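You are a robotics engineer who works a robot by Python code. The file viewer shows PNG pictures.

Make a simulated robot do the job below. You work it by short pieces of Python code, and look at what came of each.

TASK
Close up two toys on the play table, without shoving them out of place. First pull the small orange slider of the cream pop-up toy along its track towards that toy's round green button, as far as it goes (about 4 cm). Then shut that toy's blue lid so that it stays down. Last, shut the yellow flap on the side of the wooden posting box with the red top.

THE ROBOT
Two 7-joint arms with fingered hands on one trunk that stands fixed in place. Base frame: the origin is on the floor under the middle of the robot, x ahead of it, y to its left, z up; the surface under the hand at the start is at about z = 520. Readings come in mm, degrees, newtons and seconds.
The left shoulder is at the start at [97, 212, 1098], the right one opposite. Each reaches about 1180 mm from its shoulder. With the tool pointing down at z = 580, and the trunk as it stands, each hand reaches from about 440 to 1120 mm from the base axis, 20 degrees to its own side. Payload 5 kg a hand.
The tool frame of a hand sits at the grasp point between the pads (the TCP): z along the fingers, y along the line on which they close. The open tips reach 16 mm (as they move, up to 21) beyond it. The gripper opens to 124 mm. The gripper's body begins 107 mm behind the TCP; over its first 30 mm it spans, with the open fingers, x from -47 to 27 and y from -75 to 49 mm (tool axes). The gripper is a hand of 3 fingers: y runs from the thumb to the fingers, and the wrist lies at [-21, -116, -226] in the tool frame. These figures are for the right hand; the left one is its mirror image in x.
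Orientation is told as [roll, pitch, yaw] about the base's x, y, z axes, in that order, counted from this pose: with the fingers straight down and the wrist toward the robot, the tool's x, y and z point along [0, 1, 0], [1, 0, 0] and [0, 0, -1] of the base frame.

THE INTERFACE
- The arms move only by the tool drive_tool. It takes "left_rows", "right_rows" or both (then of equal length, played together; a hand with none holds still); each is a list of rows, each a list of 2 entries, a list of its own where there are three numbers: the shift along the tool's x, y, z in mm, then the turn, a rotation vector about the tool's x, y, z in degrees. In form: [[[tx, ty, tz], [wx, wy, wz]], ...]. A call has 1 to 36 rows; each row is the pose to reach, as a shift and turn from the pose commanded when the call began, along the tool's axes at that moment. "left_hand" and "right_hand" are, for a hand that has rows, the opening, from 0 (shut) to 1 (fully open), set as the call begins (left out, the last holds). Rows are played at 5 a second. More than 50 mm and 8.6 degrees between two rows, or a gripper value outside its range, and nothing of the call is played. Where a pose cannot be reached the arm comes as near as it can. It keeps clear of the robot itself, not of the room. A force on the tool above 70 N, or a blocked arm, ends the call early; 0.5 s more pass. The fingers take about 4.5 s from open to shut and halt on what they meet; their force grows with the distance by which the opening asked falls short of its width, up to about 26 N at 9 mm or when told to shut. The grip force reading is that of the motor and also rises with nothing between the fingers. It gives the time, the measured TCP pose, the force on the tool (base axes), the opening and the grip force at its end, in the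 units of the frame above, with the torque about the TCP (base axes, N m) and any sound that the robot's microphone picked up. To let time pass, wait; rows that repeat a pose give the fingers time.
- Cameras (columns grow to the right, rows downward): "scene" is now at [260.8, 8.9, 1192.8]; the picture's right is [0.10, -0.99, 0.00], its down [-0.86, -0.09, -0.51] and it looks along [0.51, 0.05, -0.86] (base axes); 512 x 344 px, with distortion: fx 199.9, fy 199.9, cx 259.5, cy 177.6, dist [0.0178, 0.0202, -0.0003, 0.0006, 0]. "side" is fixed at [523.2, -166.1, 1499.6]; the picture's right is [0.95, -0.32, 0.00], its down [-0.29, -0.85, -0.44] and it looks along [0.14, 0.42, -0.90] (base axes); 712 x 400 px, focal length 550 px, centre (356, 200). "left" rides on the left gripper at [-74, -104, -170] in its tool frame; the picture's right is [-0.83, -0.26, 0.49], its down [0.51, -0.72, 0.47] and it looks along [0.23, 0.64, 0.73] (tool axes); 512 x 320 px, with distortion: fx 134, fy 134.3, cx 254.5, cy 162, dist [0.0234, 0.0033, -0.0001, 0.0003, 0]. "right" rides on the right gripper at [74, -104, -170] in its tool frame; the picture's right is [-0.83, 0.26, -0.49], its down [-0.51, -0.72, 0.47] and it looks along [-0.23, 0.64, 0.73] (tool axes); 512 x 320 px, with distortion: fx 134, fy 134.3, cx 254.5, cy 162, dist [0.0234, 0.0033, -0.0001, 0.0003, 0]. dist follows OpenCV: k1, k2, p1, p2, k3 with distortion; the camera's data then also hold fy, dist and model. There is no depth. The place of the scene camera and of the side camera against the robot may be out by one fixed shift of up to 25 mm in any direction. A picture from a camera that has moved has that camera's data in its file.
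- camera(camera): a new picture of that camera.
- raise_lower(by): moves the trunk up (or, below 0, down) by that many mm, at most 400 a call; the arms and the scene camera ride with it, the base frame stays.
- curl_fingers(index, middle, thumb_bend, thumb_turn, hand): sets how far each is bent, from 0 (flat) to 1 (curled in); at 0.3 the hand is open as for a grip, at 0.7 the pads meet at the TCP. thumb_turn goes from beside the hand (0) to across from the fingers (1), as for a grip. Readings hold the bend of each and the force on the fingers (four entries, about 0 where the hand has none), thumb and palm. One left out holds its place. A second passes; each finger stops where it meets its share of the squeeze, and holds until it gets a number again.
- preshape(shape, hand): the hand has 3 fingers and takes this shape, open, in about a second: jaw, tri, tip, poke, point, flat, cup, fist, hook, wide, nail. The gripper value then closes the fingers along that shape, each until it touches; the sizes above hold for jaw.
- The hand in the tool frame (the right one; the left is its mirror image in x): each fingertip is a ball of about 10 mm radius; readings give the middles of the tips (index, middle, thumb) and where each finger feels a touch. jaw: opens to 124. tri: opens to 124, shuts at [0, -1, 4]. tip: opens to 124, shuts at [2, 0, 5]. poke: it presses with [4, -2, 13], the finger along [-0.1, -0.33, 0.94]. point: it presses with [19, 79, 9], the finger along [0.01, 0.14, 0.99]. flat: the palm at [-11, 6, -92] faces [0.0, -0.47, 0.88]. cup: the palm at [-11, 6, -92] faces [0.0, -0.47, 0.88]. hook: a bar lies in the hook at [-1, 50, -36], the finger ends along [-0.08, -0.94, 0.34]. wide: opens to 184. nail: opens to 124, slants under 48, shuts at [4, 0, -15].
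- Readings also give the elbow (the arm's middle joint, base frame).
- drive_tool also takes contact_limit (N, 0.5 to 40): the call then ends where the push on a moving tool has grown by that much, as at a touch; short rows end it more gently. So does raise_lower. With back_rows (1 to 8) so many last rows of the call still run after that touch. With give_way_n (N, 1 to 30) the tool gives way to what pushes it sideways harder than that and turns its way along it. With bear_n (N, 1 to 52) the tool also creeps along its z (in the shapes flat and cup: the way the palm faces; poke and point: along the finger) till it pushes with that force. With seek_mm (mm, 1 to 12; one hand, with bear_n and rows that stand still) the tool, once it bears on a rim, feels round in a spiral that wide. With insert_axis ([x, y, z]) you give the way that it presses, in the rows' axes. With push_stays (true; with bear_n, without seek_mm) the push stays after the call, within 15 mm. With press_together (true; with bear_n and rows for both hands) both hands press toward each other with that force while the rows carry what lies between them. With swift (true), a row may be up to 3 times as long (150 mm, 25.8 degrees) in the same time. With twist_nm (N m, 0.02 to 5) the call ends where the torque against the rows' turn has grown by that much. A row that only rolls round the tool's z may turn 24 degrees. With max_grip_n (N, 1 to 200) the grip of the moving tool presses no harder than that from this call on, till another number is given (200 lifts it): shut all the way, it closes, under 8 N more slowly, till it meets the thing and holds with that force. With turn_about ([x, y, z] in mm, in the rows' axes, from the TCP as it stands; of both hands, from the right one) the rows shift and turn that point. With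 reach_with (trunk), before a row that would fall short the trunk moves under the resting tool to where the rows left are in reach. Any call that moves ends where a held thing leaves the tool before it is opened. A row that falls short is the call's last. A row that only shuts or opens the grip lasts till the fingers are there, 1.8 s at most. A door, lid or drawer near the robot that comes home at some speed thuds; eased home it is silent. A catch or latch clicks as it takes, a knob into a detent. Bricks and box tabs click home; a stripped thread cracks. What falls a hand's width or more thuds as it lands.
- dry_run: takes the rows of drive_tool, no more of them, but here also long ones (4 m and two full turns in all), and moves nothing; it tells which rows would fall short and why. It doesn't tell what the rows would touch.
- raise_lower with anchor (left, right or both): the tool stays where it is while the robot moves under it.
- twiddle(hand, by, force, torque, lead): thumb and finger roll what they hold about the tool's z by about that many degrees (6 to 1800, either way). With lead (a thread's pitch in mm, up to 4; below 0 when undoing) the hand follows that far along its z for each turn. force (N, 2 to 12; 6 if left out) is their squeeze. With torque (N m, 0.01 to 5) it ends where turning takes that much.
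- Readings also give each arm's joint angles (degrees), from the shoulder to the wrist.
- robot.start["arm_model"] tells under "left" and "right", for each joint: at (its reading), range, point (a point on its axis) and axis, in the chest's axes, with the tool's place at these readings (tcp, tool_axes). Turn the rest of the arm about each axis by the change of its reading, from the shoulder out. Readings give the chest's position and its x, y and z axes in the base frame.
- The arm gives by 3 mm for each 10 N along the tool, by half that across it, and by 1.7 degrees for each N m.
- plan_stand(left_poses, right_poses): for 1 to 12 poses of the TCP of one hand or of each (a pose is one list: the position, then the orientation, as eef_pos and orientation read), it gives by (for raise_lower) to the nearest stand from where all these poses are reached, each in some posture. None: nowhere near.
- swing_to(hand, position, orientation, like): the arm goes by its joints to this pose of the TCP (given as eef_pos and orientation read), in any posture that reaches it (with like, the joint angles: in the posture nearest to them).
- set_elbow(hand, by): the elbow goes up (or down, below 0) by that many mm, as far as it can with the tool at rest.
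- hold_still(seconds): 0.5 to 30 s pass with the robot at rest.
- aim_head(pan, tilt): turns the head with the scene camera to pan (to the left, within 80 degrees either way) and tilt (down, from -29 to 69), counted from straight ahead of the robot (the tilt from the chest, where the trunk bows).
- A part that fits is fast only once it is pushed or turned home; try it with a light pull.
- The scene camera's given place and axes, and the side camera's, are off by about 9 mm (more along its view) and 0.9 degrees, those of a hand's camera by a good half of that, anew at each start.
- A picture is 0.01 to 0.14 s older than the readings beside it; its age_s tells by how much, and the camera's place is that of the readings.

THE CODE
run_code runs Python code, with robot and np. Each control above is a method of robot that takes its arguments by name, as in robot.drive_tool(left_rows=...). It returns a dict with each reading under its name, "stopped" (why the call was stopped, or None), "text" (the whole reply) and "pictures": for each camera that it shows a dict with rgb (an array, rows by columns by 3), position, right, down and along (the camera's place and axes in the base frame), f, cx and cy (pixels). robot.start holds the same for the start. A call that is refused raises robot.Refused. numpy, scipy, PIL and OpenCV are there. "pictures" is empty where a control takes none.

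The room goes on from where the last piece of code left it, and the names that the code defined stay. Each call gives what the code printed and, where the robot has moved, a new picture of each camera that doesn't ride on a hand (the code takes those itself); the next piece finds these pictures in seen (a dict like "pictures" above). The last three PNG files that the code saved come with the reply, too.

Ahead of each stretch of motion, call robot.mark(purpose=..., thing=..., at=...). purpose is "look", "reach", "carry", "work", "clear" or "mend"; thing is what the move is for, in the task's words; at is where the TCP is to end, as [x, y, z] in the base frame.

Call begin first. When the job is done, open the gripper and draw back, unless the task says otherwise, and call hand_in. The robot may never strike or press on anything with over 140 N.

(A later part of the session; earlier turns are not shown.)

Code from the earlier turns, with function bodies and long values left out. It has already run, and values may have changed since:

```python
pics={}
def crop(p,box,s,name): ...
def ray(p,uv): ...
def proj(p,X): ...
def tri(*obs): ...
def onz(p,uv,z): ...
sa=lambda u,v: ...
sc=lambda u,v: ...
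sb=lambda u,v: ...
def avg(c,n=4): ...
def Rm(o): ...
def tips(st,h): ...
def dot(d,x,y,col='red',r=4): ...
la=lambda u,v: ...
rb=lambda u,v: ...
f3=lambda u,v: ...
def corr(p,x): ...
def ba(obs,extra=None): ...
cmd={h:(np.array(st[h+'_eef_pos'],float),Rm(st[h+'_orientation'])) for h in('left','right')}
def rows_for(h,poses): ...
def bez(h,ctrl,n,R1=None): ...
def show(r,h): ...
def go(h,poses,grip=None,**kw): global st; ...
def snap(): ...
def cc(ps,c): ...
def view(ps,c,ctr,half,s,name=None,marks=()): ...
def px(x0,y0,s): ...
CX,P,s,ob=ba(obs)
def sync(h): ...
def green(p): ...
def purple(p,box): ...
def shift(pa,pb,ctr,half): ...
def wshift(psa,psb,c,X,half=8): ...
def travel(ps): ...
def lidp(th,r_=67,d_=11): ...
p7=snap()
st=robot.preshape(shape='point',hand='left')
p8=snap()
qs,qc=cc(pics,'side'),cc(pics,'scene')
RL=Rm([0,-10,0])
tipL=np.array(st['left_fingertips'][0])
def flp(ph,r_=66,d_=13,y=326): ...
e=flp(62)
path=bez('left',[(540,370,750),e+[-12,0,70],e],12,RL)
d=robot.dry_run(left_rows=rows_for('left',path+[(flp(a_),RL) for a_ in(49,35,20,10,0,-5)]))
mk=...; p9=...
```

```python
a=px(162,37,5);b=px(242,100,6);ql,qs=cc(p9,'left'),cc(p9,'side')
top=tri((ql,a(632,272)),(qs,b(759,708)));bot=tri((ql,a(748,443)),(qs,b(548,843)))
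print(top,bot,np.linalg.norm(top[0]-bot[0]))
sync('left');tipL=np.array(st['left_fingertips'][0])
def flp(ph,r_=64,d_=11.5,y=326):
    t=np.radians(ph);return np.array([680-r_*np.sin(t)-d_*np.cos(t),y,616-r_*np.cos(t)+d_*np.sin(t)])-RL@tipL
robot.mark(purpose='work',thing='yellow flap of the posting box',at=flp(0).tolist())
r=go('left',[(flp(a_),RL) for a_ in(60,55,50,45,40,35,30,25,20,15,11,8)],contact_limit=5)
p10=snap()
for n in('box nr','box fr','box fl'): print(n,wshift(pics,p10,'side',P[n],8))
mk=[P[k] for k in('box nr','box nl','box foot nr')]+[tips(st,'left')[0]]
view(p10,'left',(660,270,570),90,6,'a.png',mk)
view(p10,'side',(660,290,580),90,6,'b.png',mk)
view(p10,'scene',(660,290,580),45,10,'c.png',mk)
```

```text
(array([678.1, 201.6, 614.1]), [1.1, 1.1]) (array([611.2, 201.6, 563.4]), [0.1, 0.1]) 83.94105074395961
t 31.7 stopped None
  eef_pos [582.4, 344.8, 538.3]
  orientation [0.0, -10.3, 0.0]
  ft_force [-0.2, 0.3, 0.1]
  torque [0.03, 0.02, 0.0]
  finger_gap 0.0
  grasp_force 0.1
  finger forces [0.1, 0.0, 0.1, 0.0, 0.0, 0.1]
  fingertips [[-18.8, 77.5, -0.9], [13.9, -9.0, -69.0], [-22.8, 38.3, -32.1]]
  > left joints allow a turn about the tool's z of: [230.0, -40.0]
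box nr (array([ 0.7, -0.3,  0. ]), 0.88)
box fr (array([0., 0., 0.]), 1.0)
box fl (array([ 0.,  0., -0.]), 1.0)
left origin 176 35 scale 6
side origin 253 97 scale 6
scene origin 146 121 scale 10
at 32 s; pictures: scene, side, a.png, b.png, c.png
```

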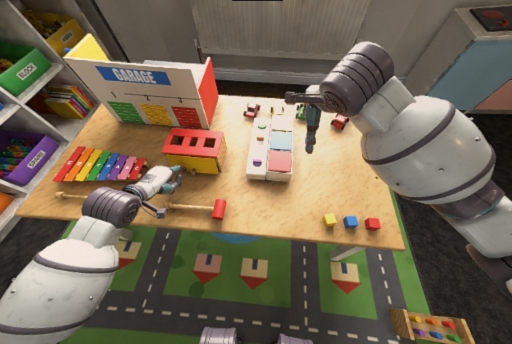

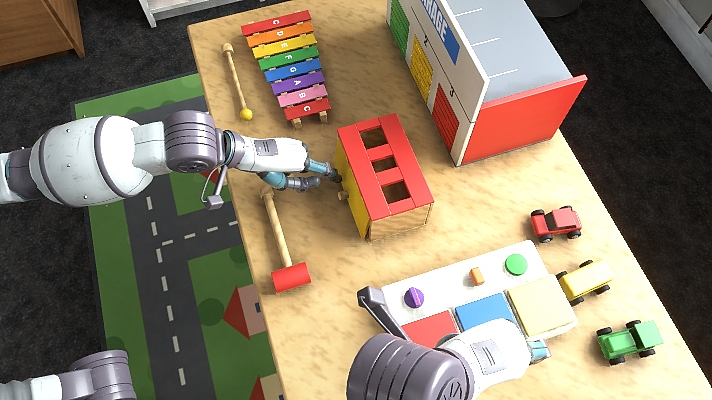

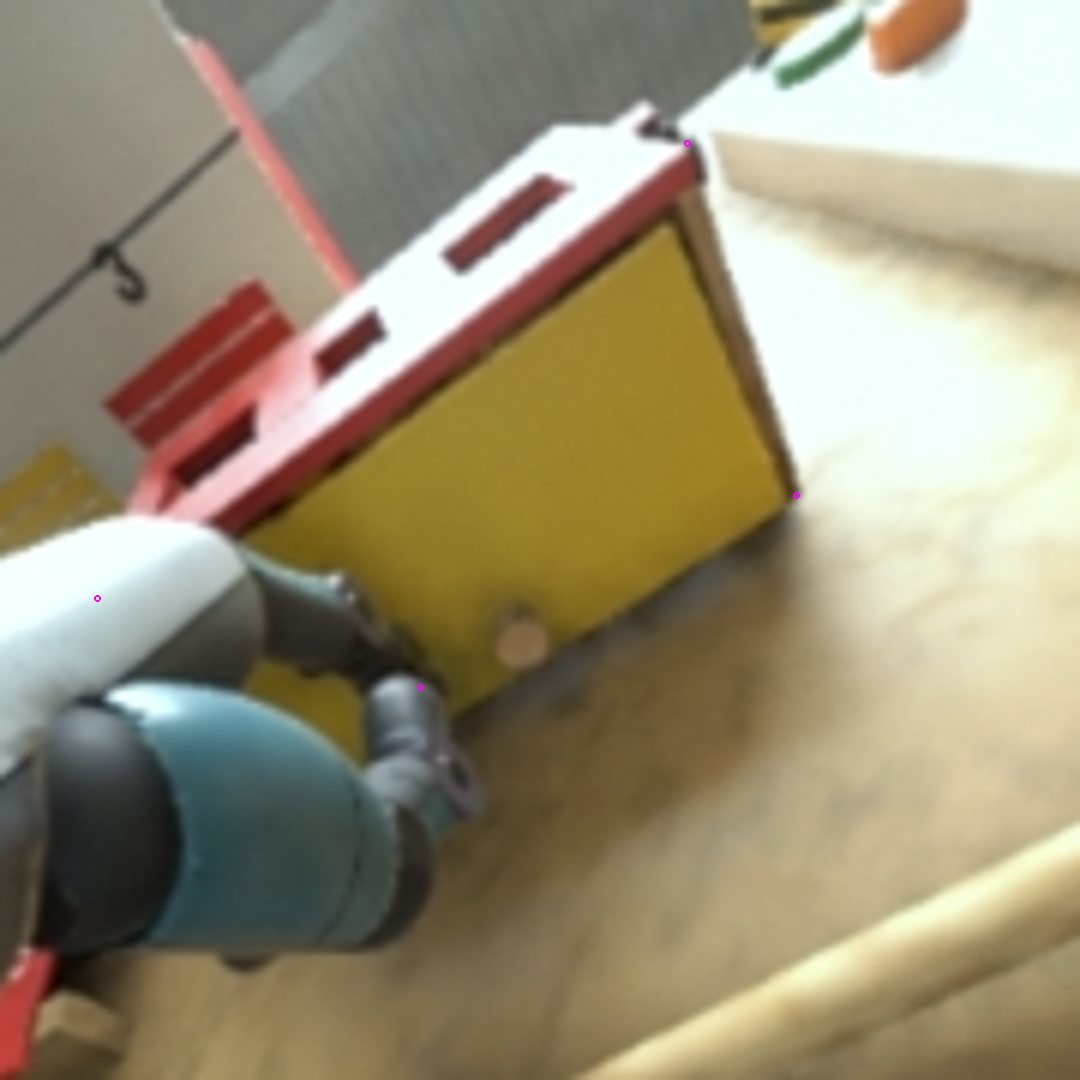

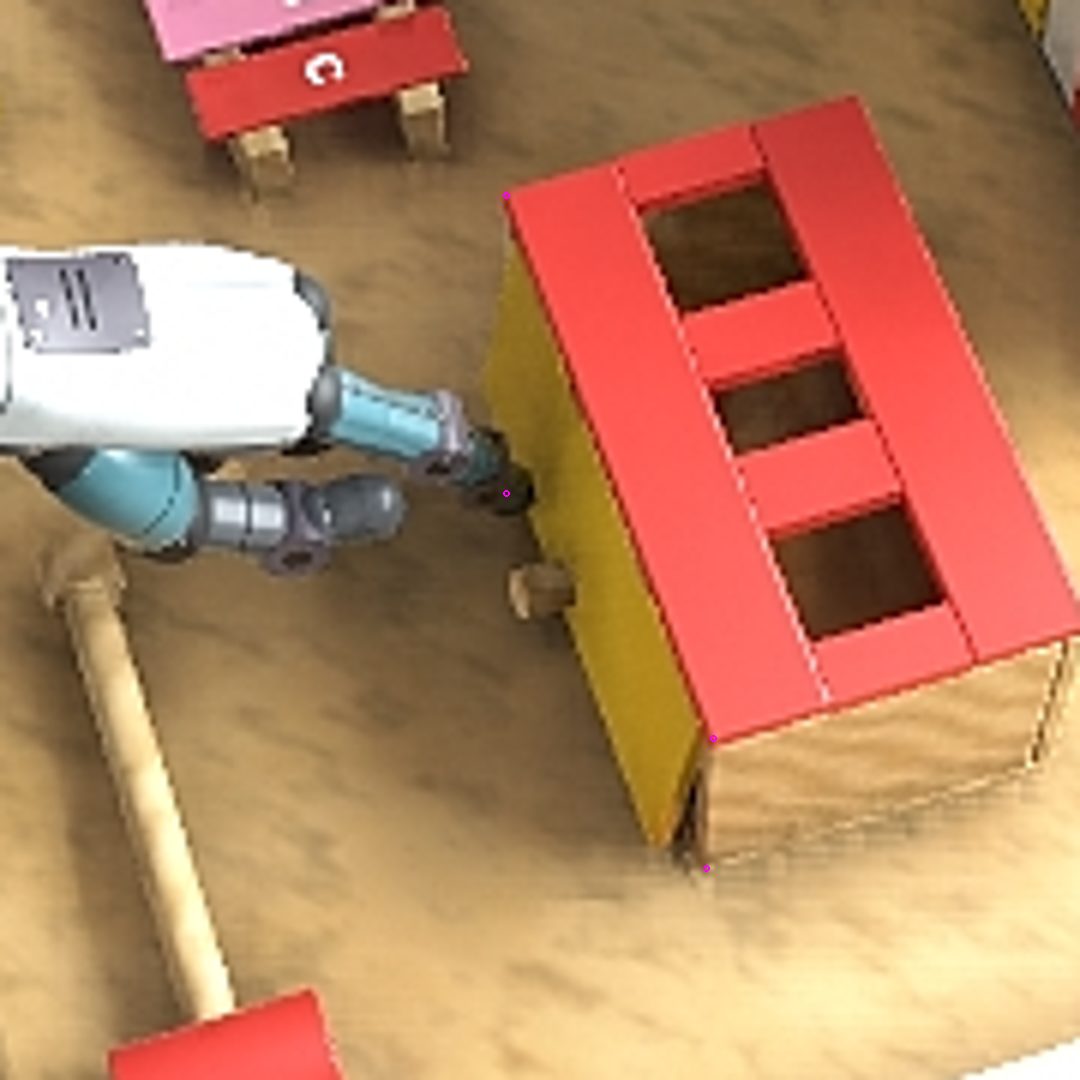

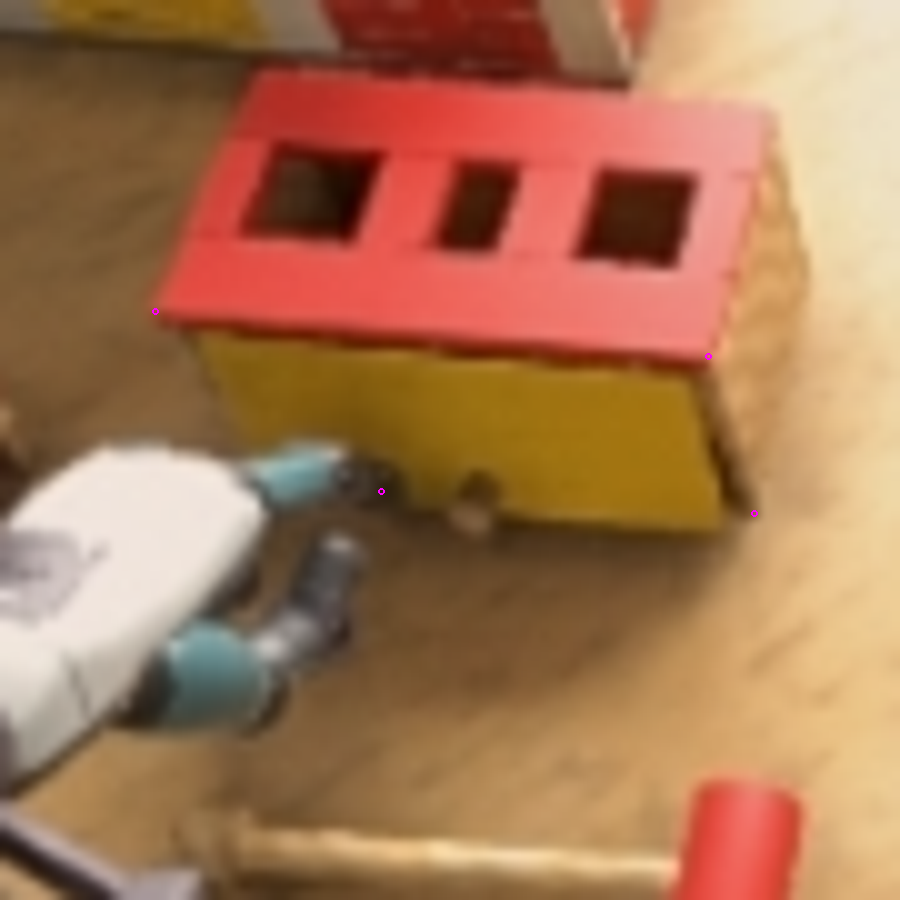

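```python
a=px(176,35,6);b=px(253,97,6);c=px(146,121,10);ql,qs,qc=cc(p10,'left'),cc(p10,'side'),cc(p10,'scene')
top=tri((ql,a(668,221)),(qs,b(703,722)))[0];bot=tri((ql,a(788,502)),(qs,b(652,846)))[0]
t0=tips(st,'left')[0]
need=(top[0]-bot[0])*(top[2]-t0[2])/(top[2]-bot[2])
print(top,bot,t0,need)
assert 6<need<15
sync('left');p0=cmd['left'][0].copy();D=need+2
robot.mark(purpose='work',thing='yellow flap of the posting box',at=(p0+[D,0,0]).tolist())
r=go('left',[(p0+[D*k,0,0],RL) for k in(.15,.35,.55,.7,.82,.92,1)],contact_limit=2.5)
p11=snap()
for n in('box nr','box fr','box fl'): print(n,wshift(pics,p11,'side',P[n],8))
mk=[P[k] for k in('box nr','box nl','box foot nr')]+[tips(st,'left')[0]]
view(p11,'left',(660,270,570),90,6,'a.png',mk)
view(p11,'side',(660,290,580),90,6,'b.png',mk)
view(p11,'scene',(660,290,580),45,10,'c.png',mk)
```

```text
[681.5 202.2 615. ] [666.5 201.8 531.4] [658.5 326.  553. ] 11.116746135348574
t 33.4 stopped None
  eef_pos [594.2, 344.9, 539.3]
  orientation [-0.1, -9.8, -0.1]
  ft_force [-1.8, 0.3, 0.7]
  torque [0.01, -0.04, 0.02]
  finger_gap 118.9
  grasp_force 0.0
  finger forces [1.6, 0.1, 0.1, 0.0, 0.0, 0.0]
  fingertips [[-20.0, 76.0, 0.9], [13.9, -9.0, -69.0], [-22.8, 38.3, -32.1]]
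  > left_touch: [[-13.8, 84.6, 7.8], -, -]
  > left joints allow a turn about the tool's z of: [230.0, -50.0]
  > heard: click
box nr (array([ 0.8, -0.3,  0. ]), 0.88)
box fr (array([0., 0., 0.]), 0.99)
box fl (array([ 0.,  0., -0.]), 0.99)
left origin 178 38 scale 6
side origin 253 97 scale 6
scene origin 146 121 scale 10
at 33 s; pictures: scene, side, a.png, b.png, c.png
```

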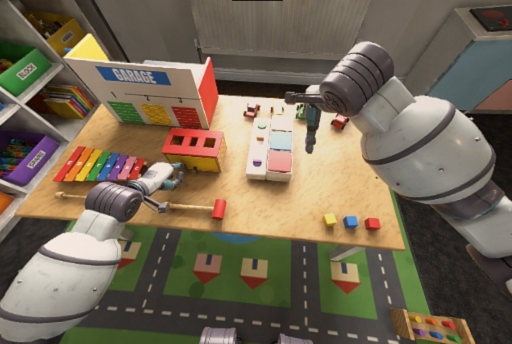

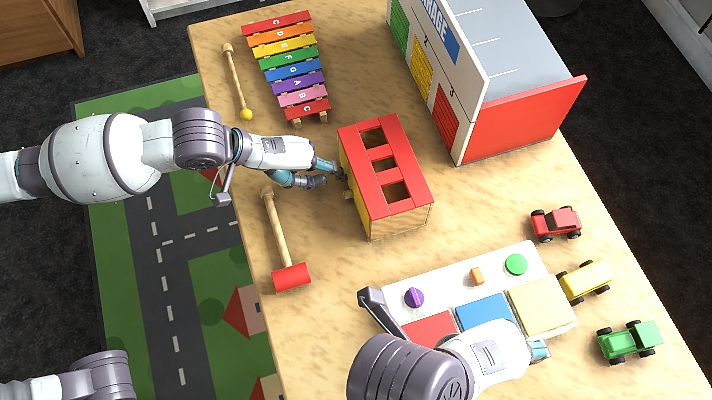

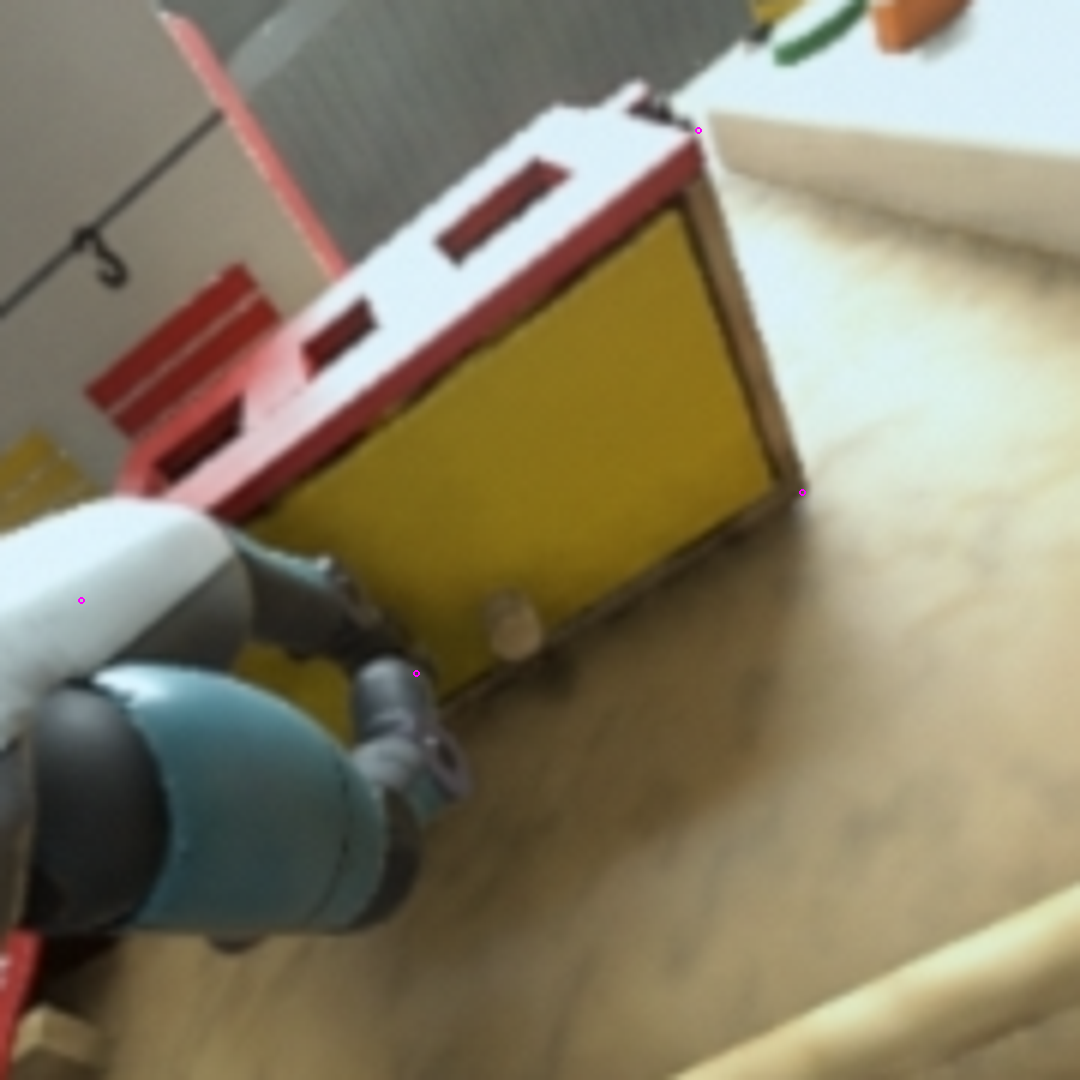

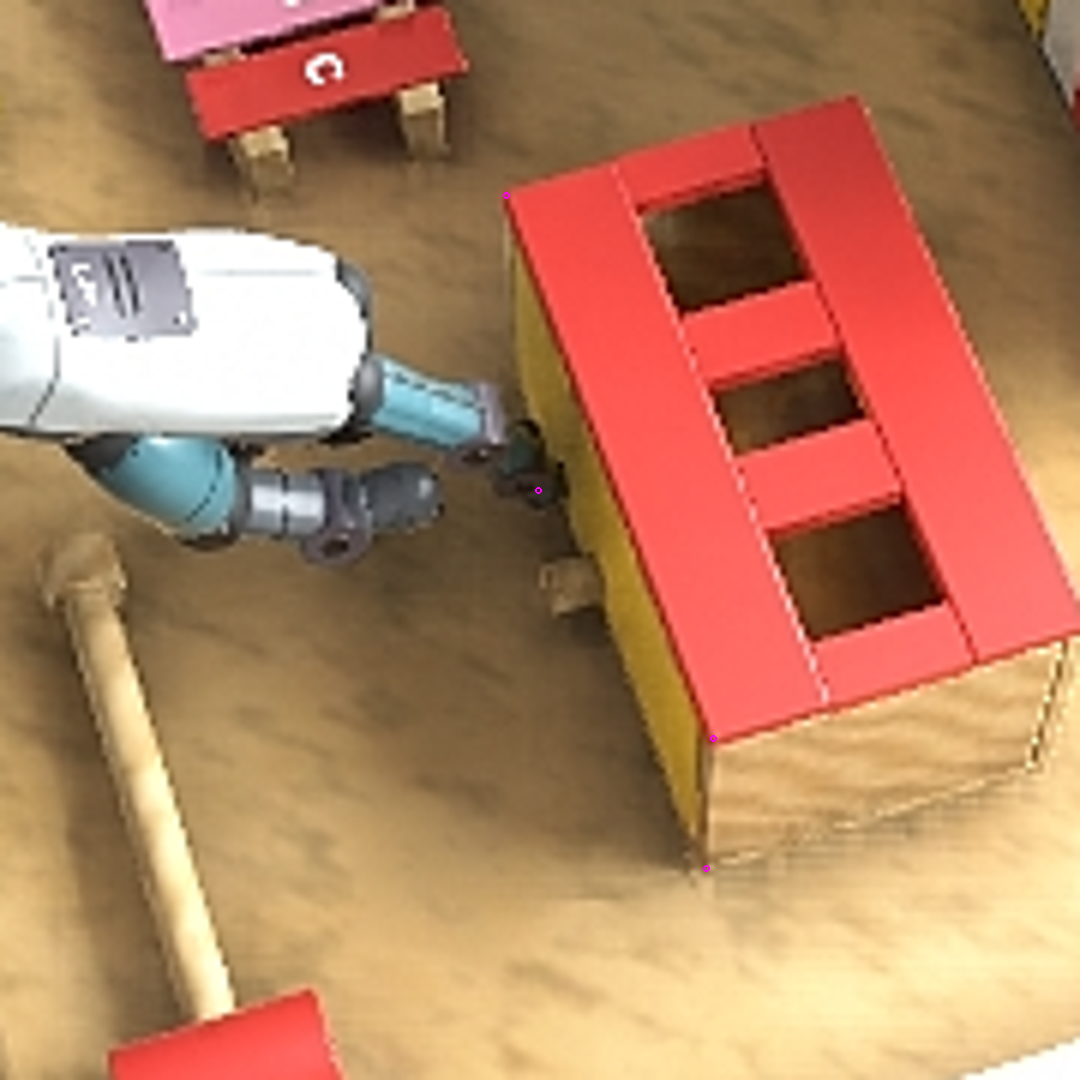

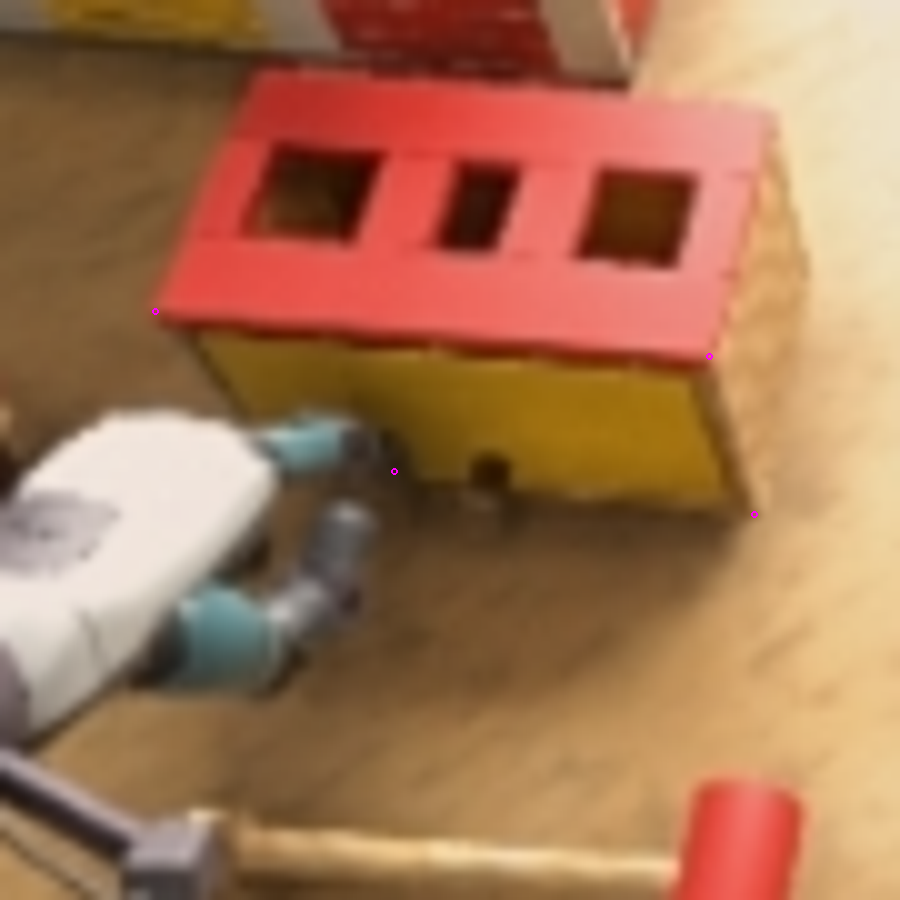

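```python
sync('left')
robot.mark(purpose='clear',thing='yellow flap of the posting box',at=[560,420,730])
r=go('left',bez('left',[(560,345,565),(545,370,660),(560,420,730)],10,Rm([0,0,0])))
st=robot.preshape(shape='jaw',hand='left');show(st,'left')
p12=snap()
print('travel',travel(p12))
for n in('box fr','box fl'): print(n,wshift(pics,p12,'side',P[n],8))
print('hammer',wshift(pics,p12,'side',np.array([520,165,547.]),16),wshift(pics,p12,'side',np.array([520,355,532.]),9))
crop(p12['left'],(200,0,512,260),4,'a.png')
crop(p12['scene'],(150,95,330,205),7,'b.png')
crop(p12['right'],(0,60,260,280),4,'c.png')
```

```text
t 35.9 stopped None
  eef_pos [560.0, 419.8, 730.2]
  orientation [0.1, -0.2, 0.3]
  ft_force [-0.6, -0.4, 0.4]
  torque [0.01, 0.0, 0.01]
  finger_gap 118.9
  grasp_force 0.1
  finger forces [0.0, 0.0, 0.1, 0.0, 0.1, 0.0]
  fingertips [[-19.2, 76.6, 0.3], [13.9, -9.0, -69.0], [-22.8, 38.3, -32.1]]
  > left joints allow a turn about the tool's z of: [220.0, -50.0]
t 36.8 stopped None
  eef_pos [560.1, 420.0, 730.3]
  orientation [0.1, -0.2, 0.3]
  ft_force [0.5, 0.7, 0.7]
  torque [0.01, 0.01, 0.01]
  finger_gap 114.0
  grasp_force 0.0
  finger forces [0.0, 0.1, 0.0, 0.0, 0.1, 0.1]
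  fingertips [[-7.7, 71.0, 4.7], [15.3, 60.1, 5.8], [-3.0, -64.6, 4.8]]
slider [41.1  0.8  0. ] 0.9822580218315125 green [1.1 0.  0. ] purple [1.1 1.3 0. ]
travel 39.9703828225812
box fr (array([0., 0., 0.]), 1.0)
box fl (array([ 0.,  0., -0.]), 0.99)
hammer (array([0., 0., 0.]), 1.0) (array([0., 0., 0.]), 1.0)
at 37 s; pictures: scene, side, a.png, b.png, c.png
```

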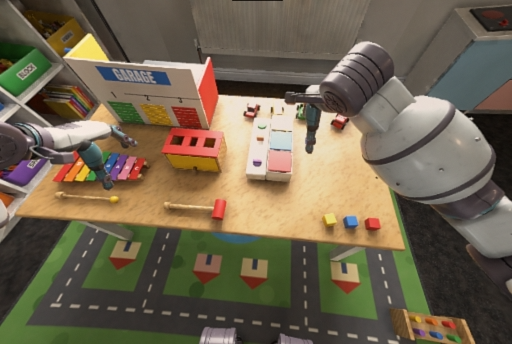

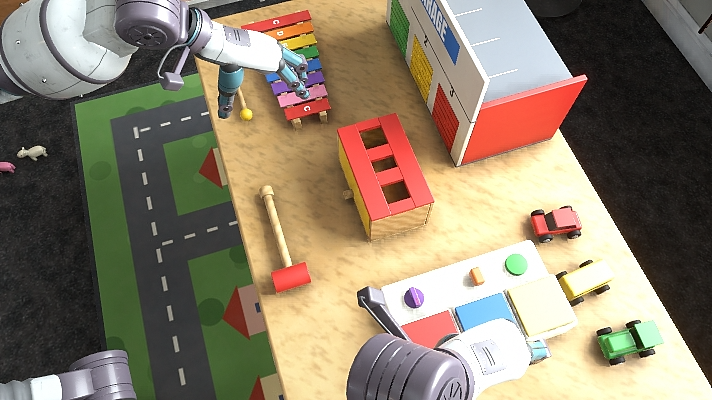

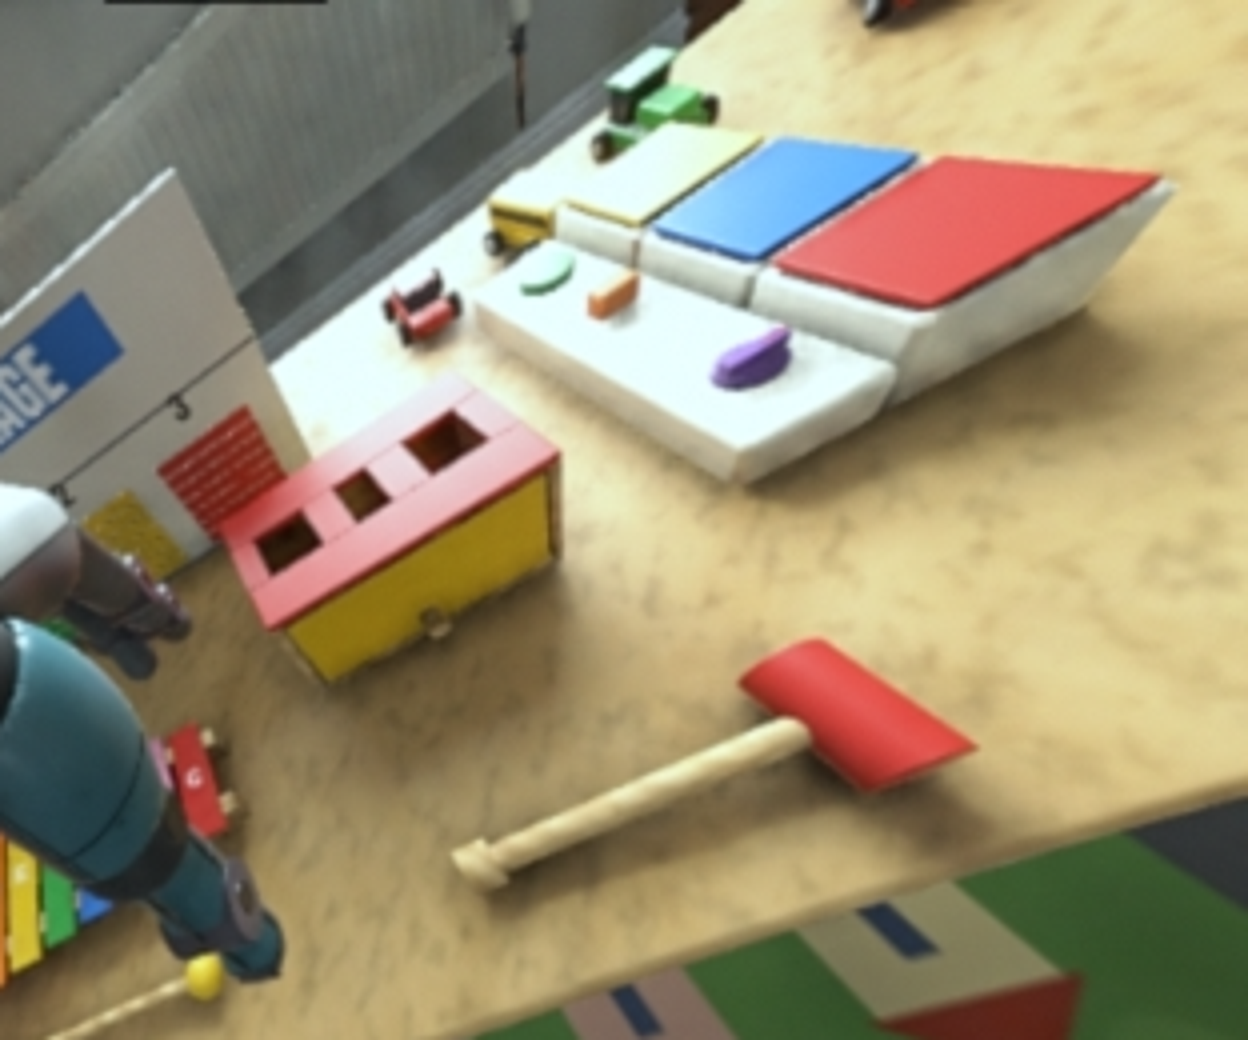

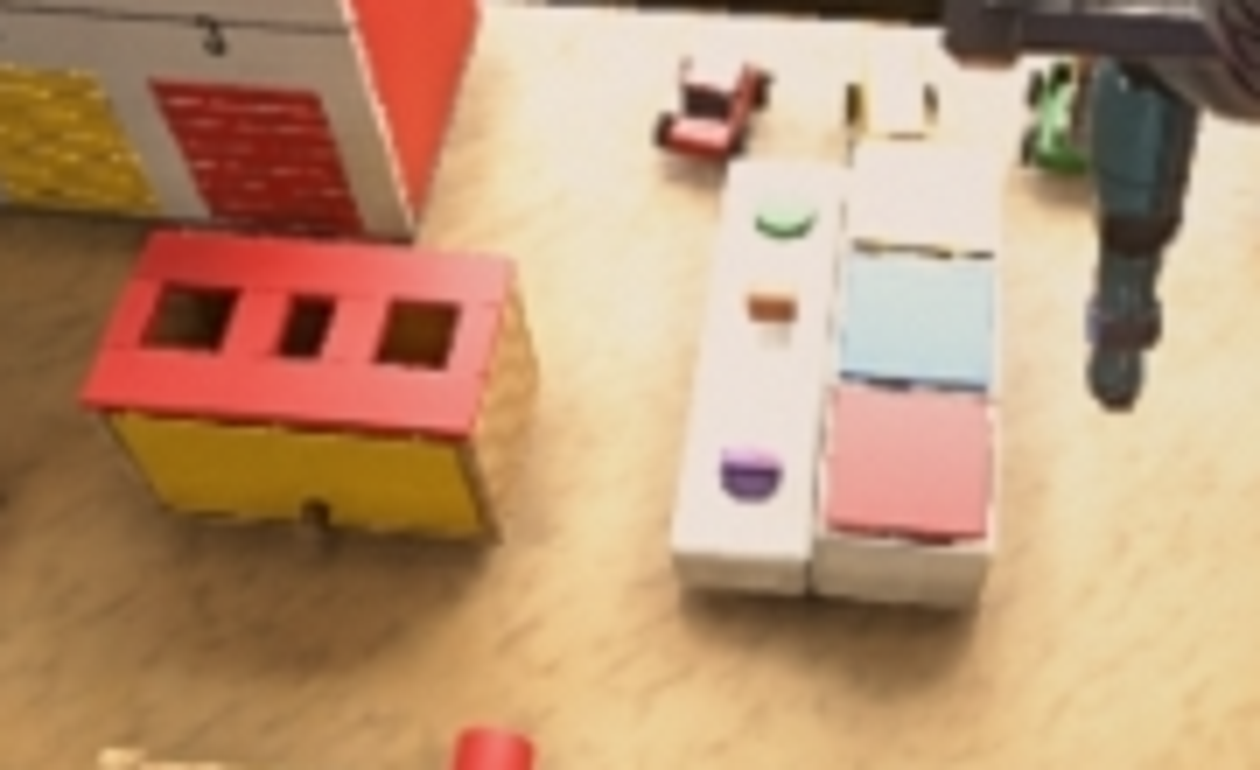

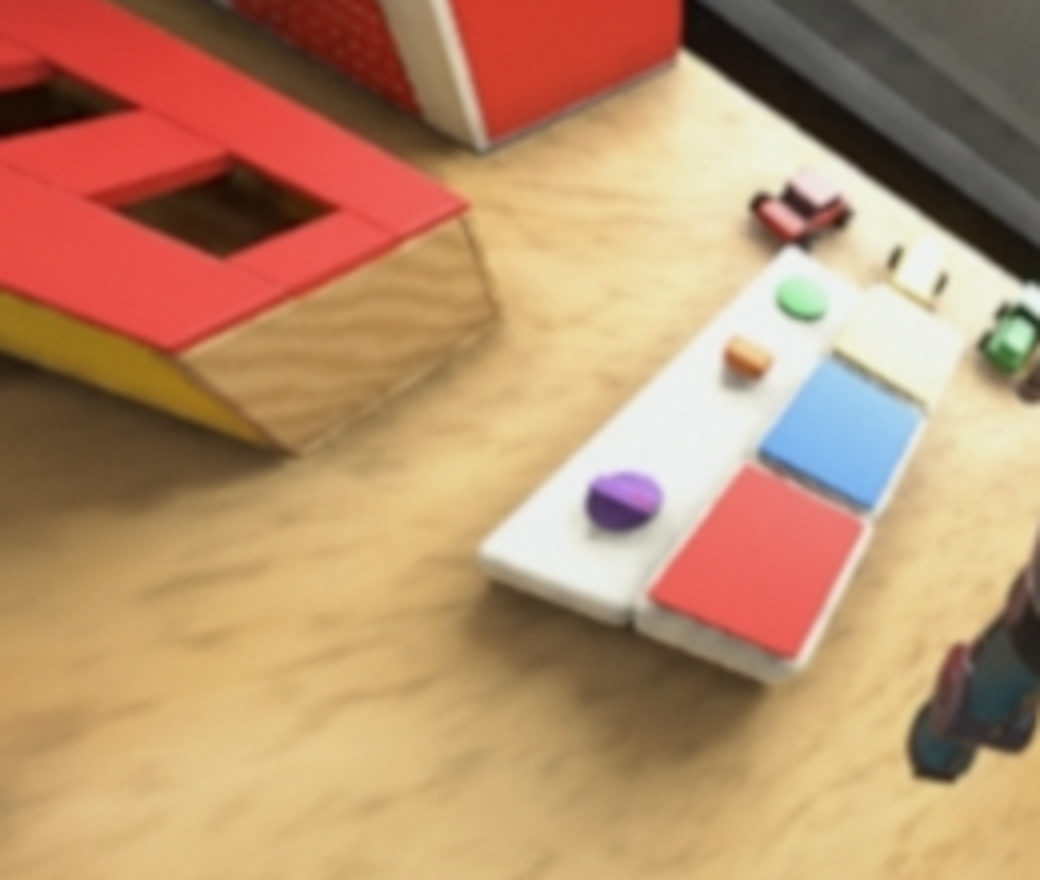

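Request:
hand_in()

```text
Handed in.
```

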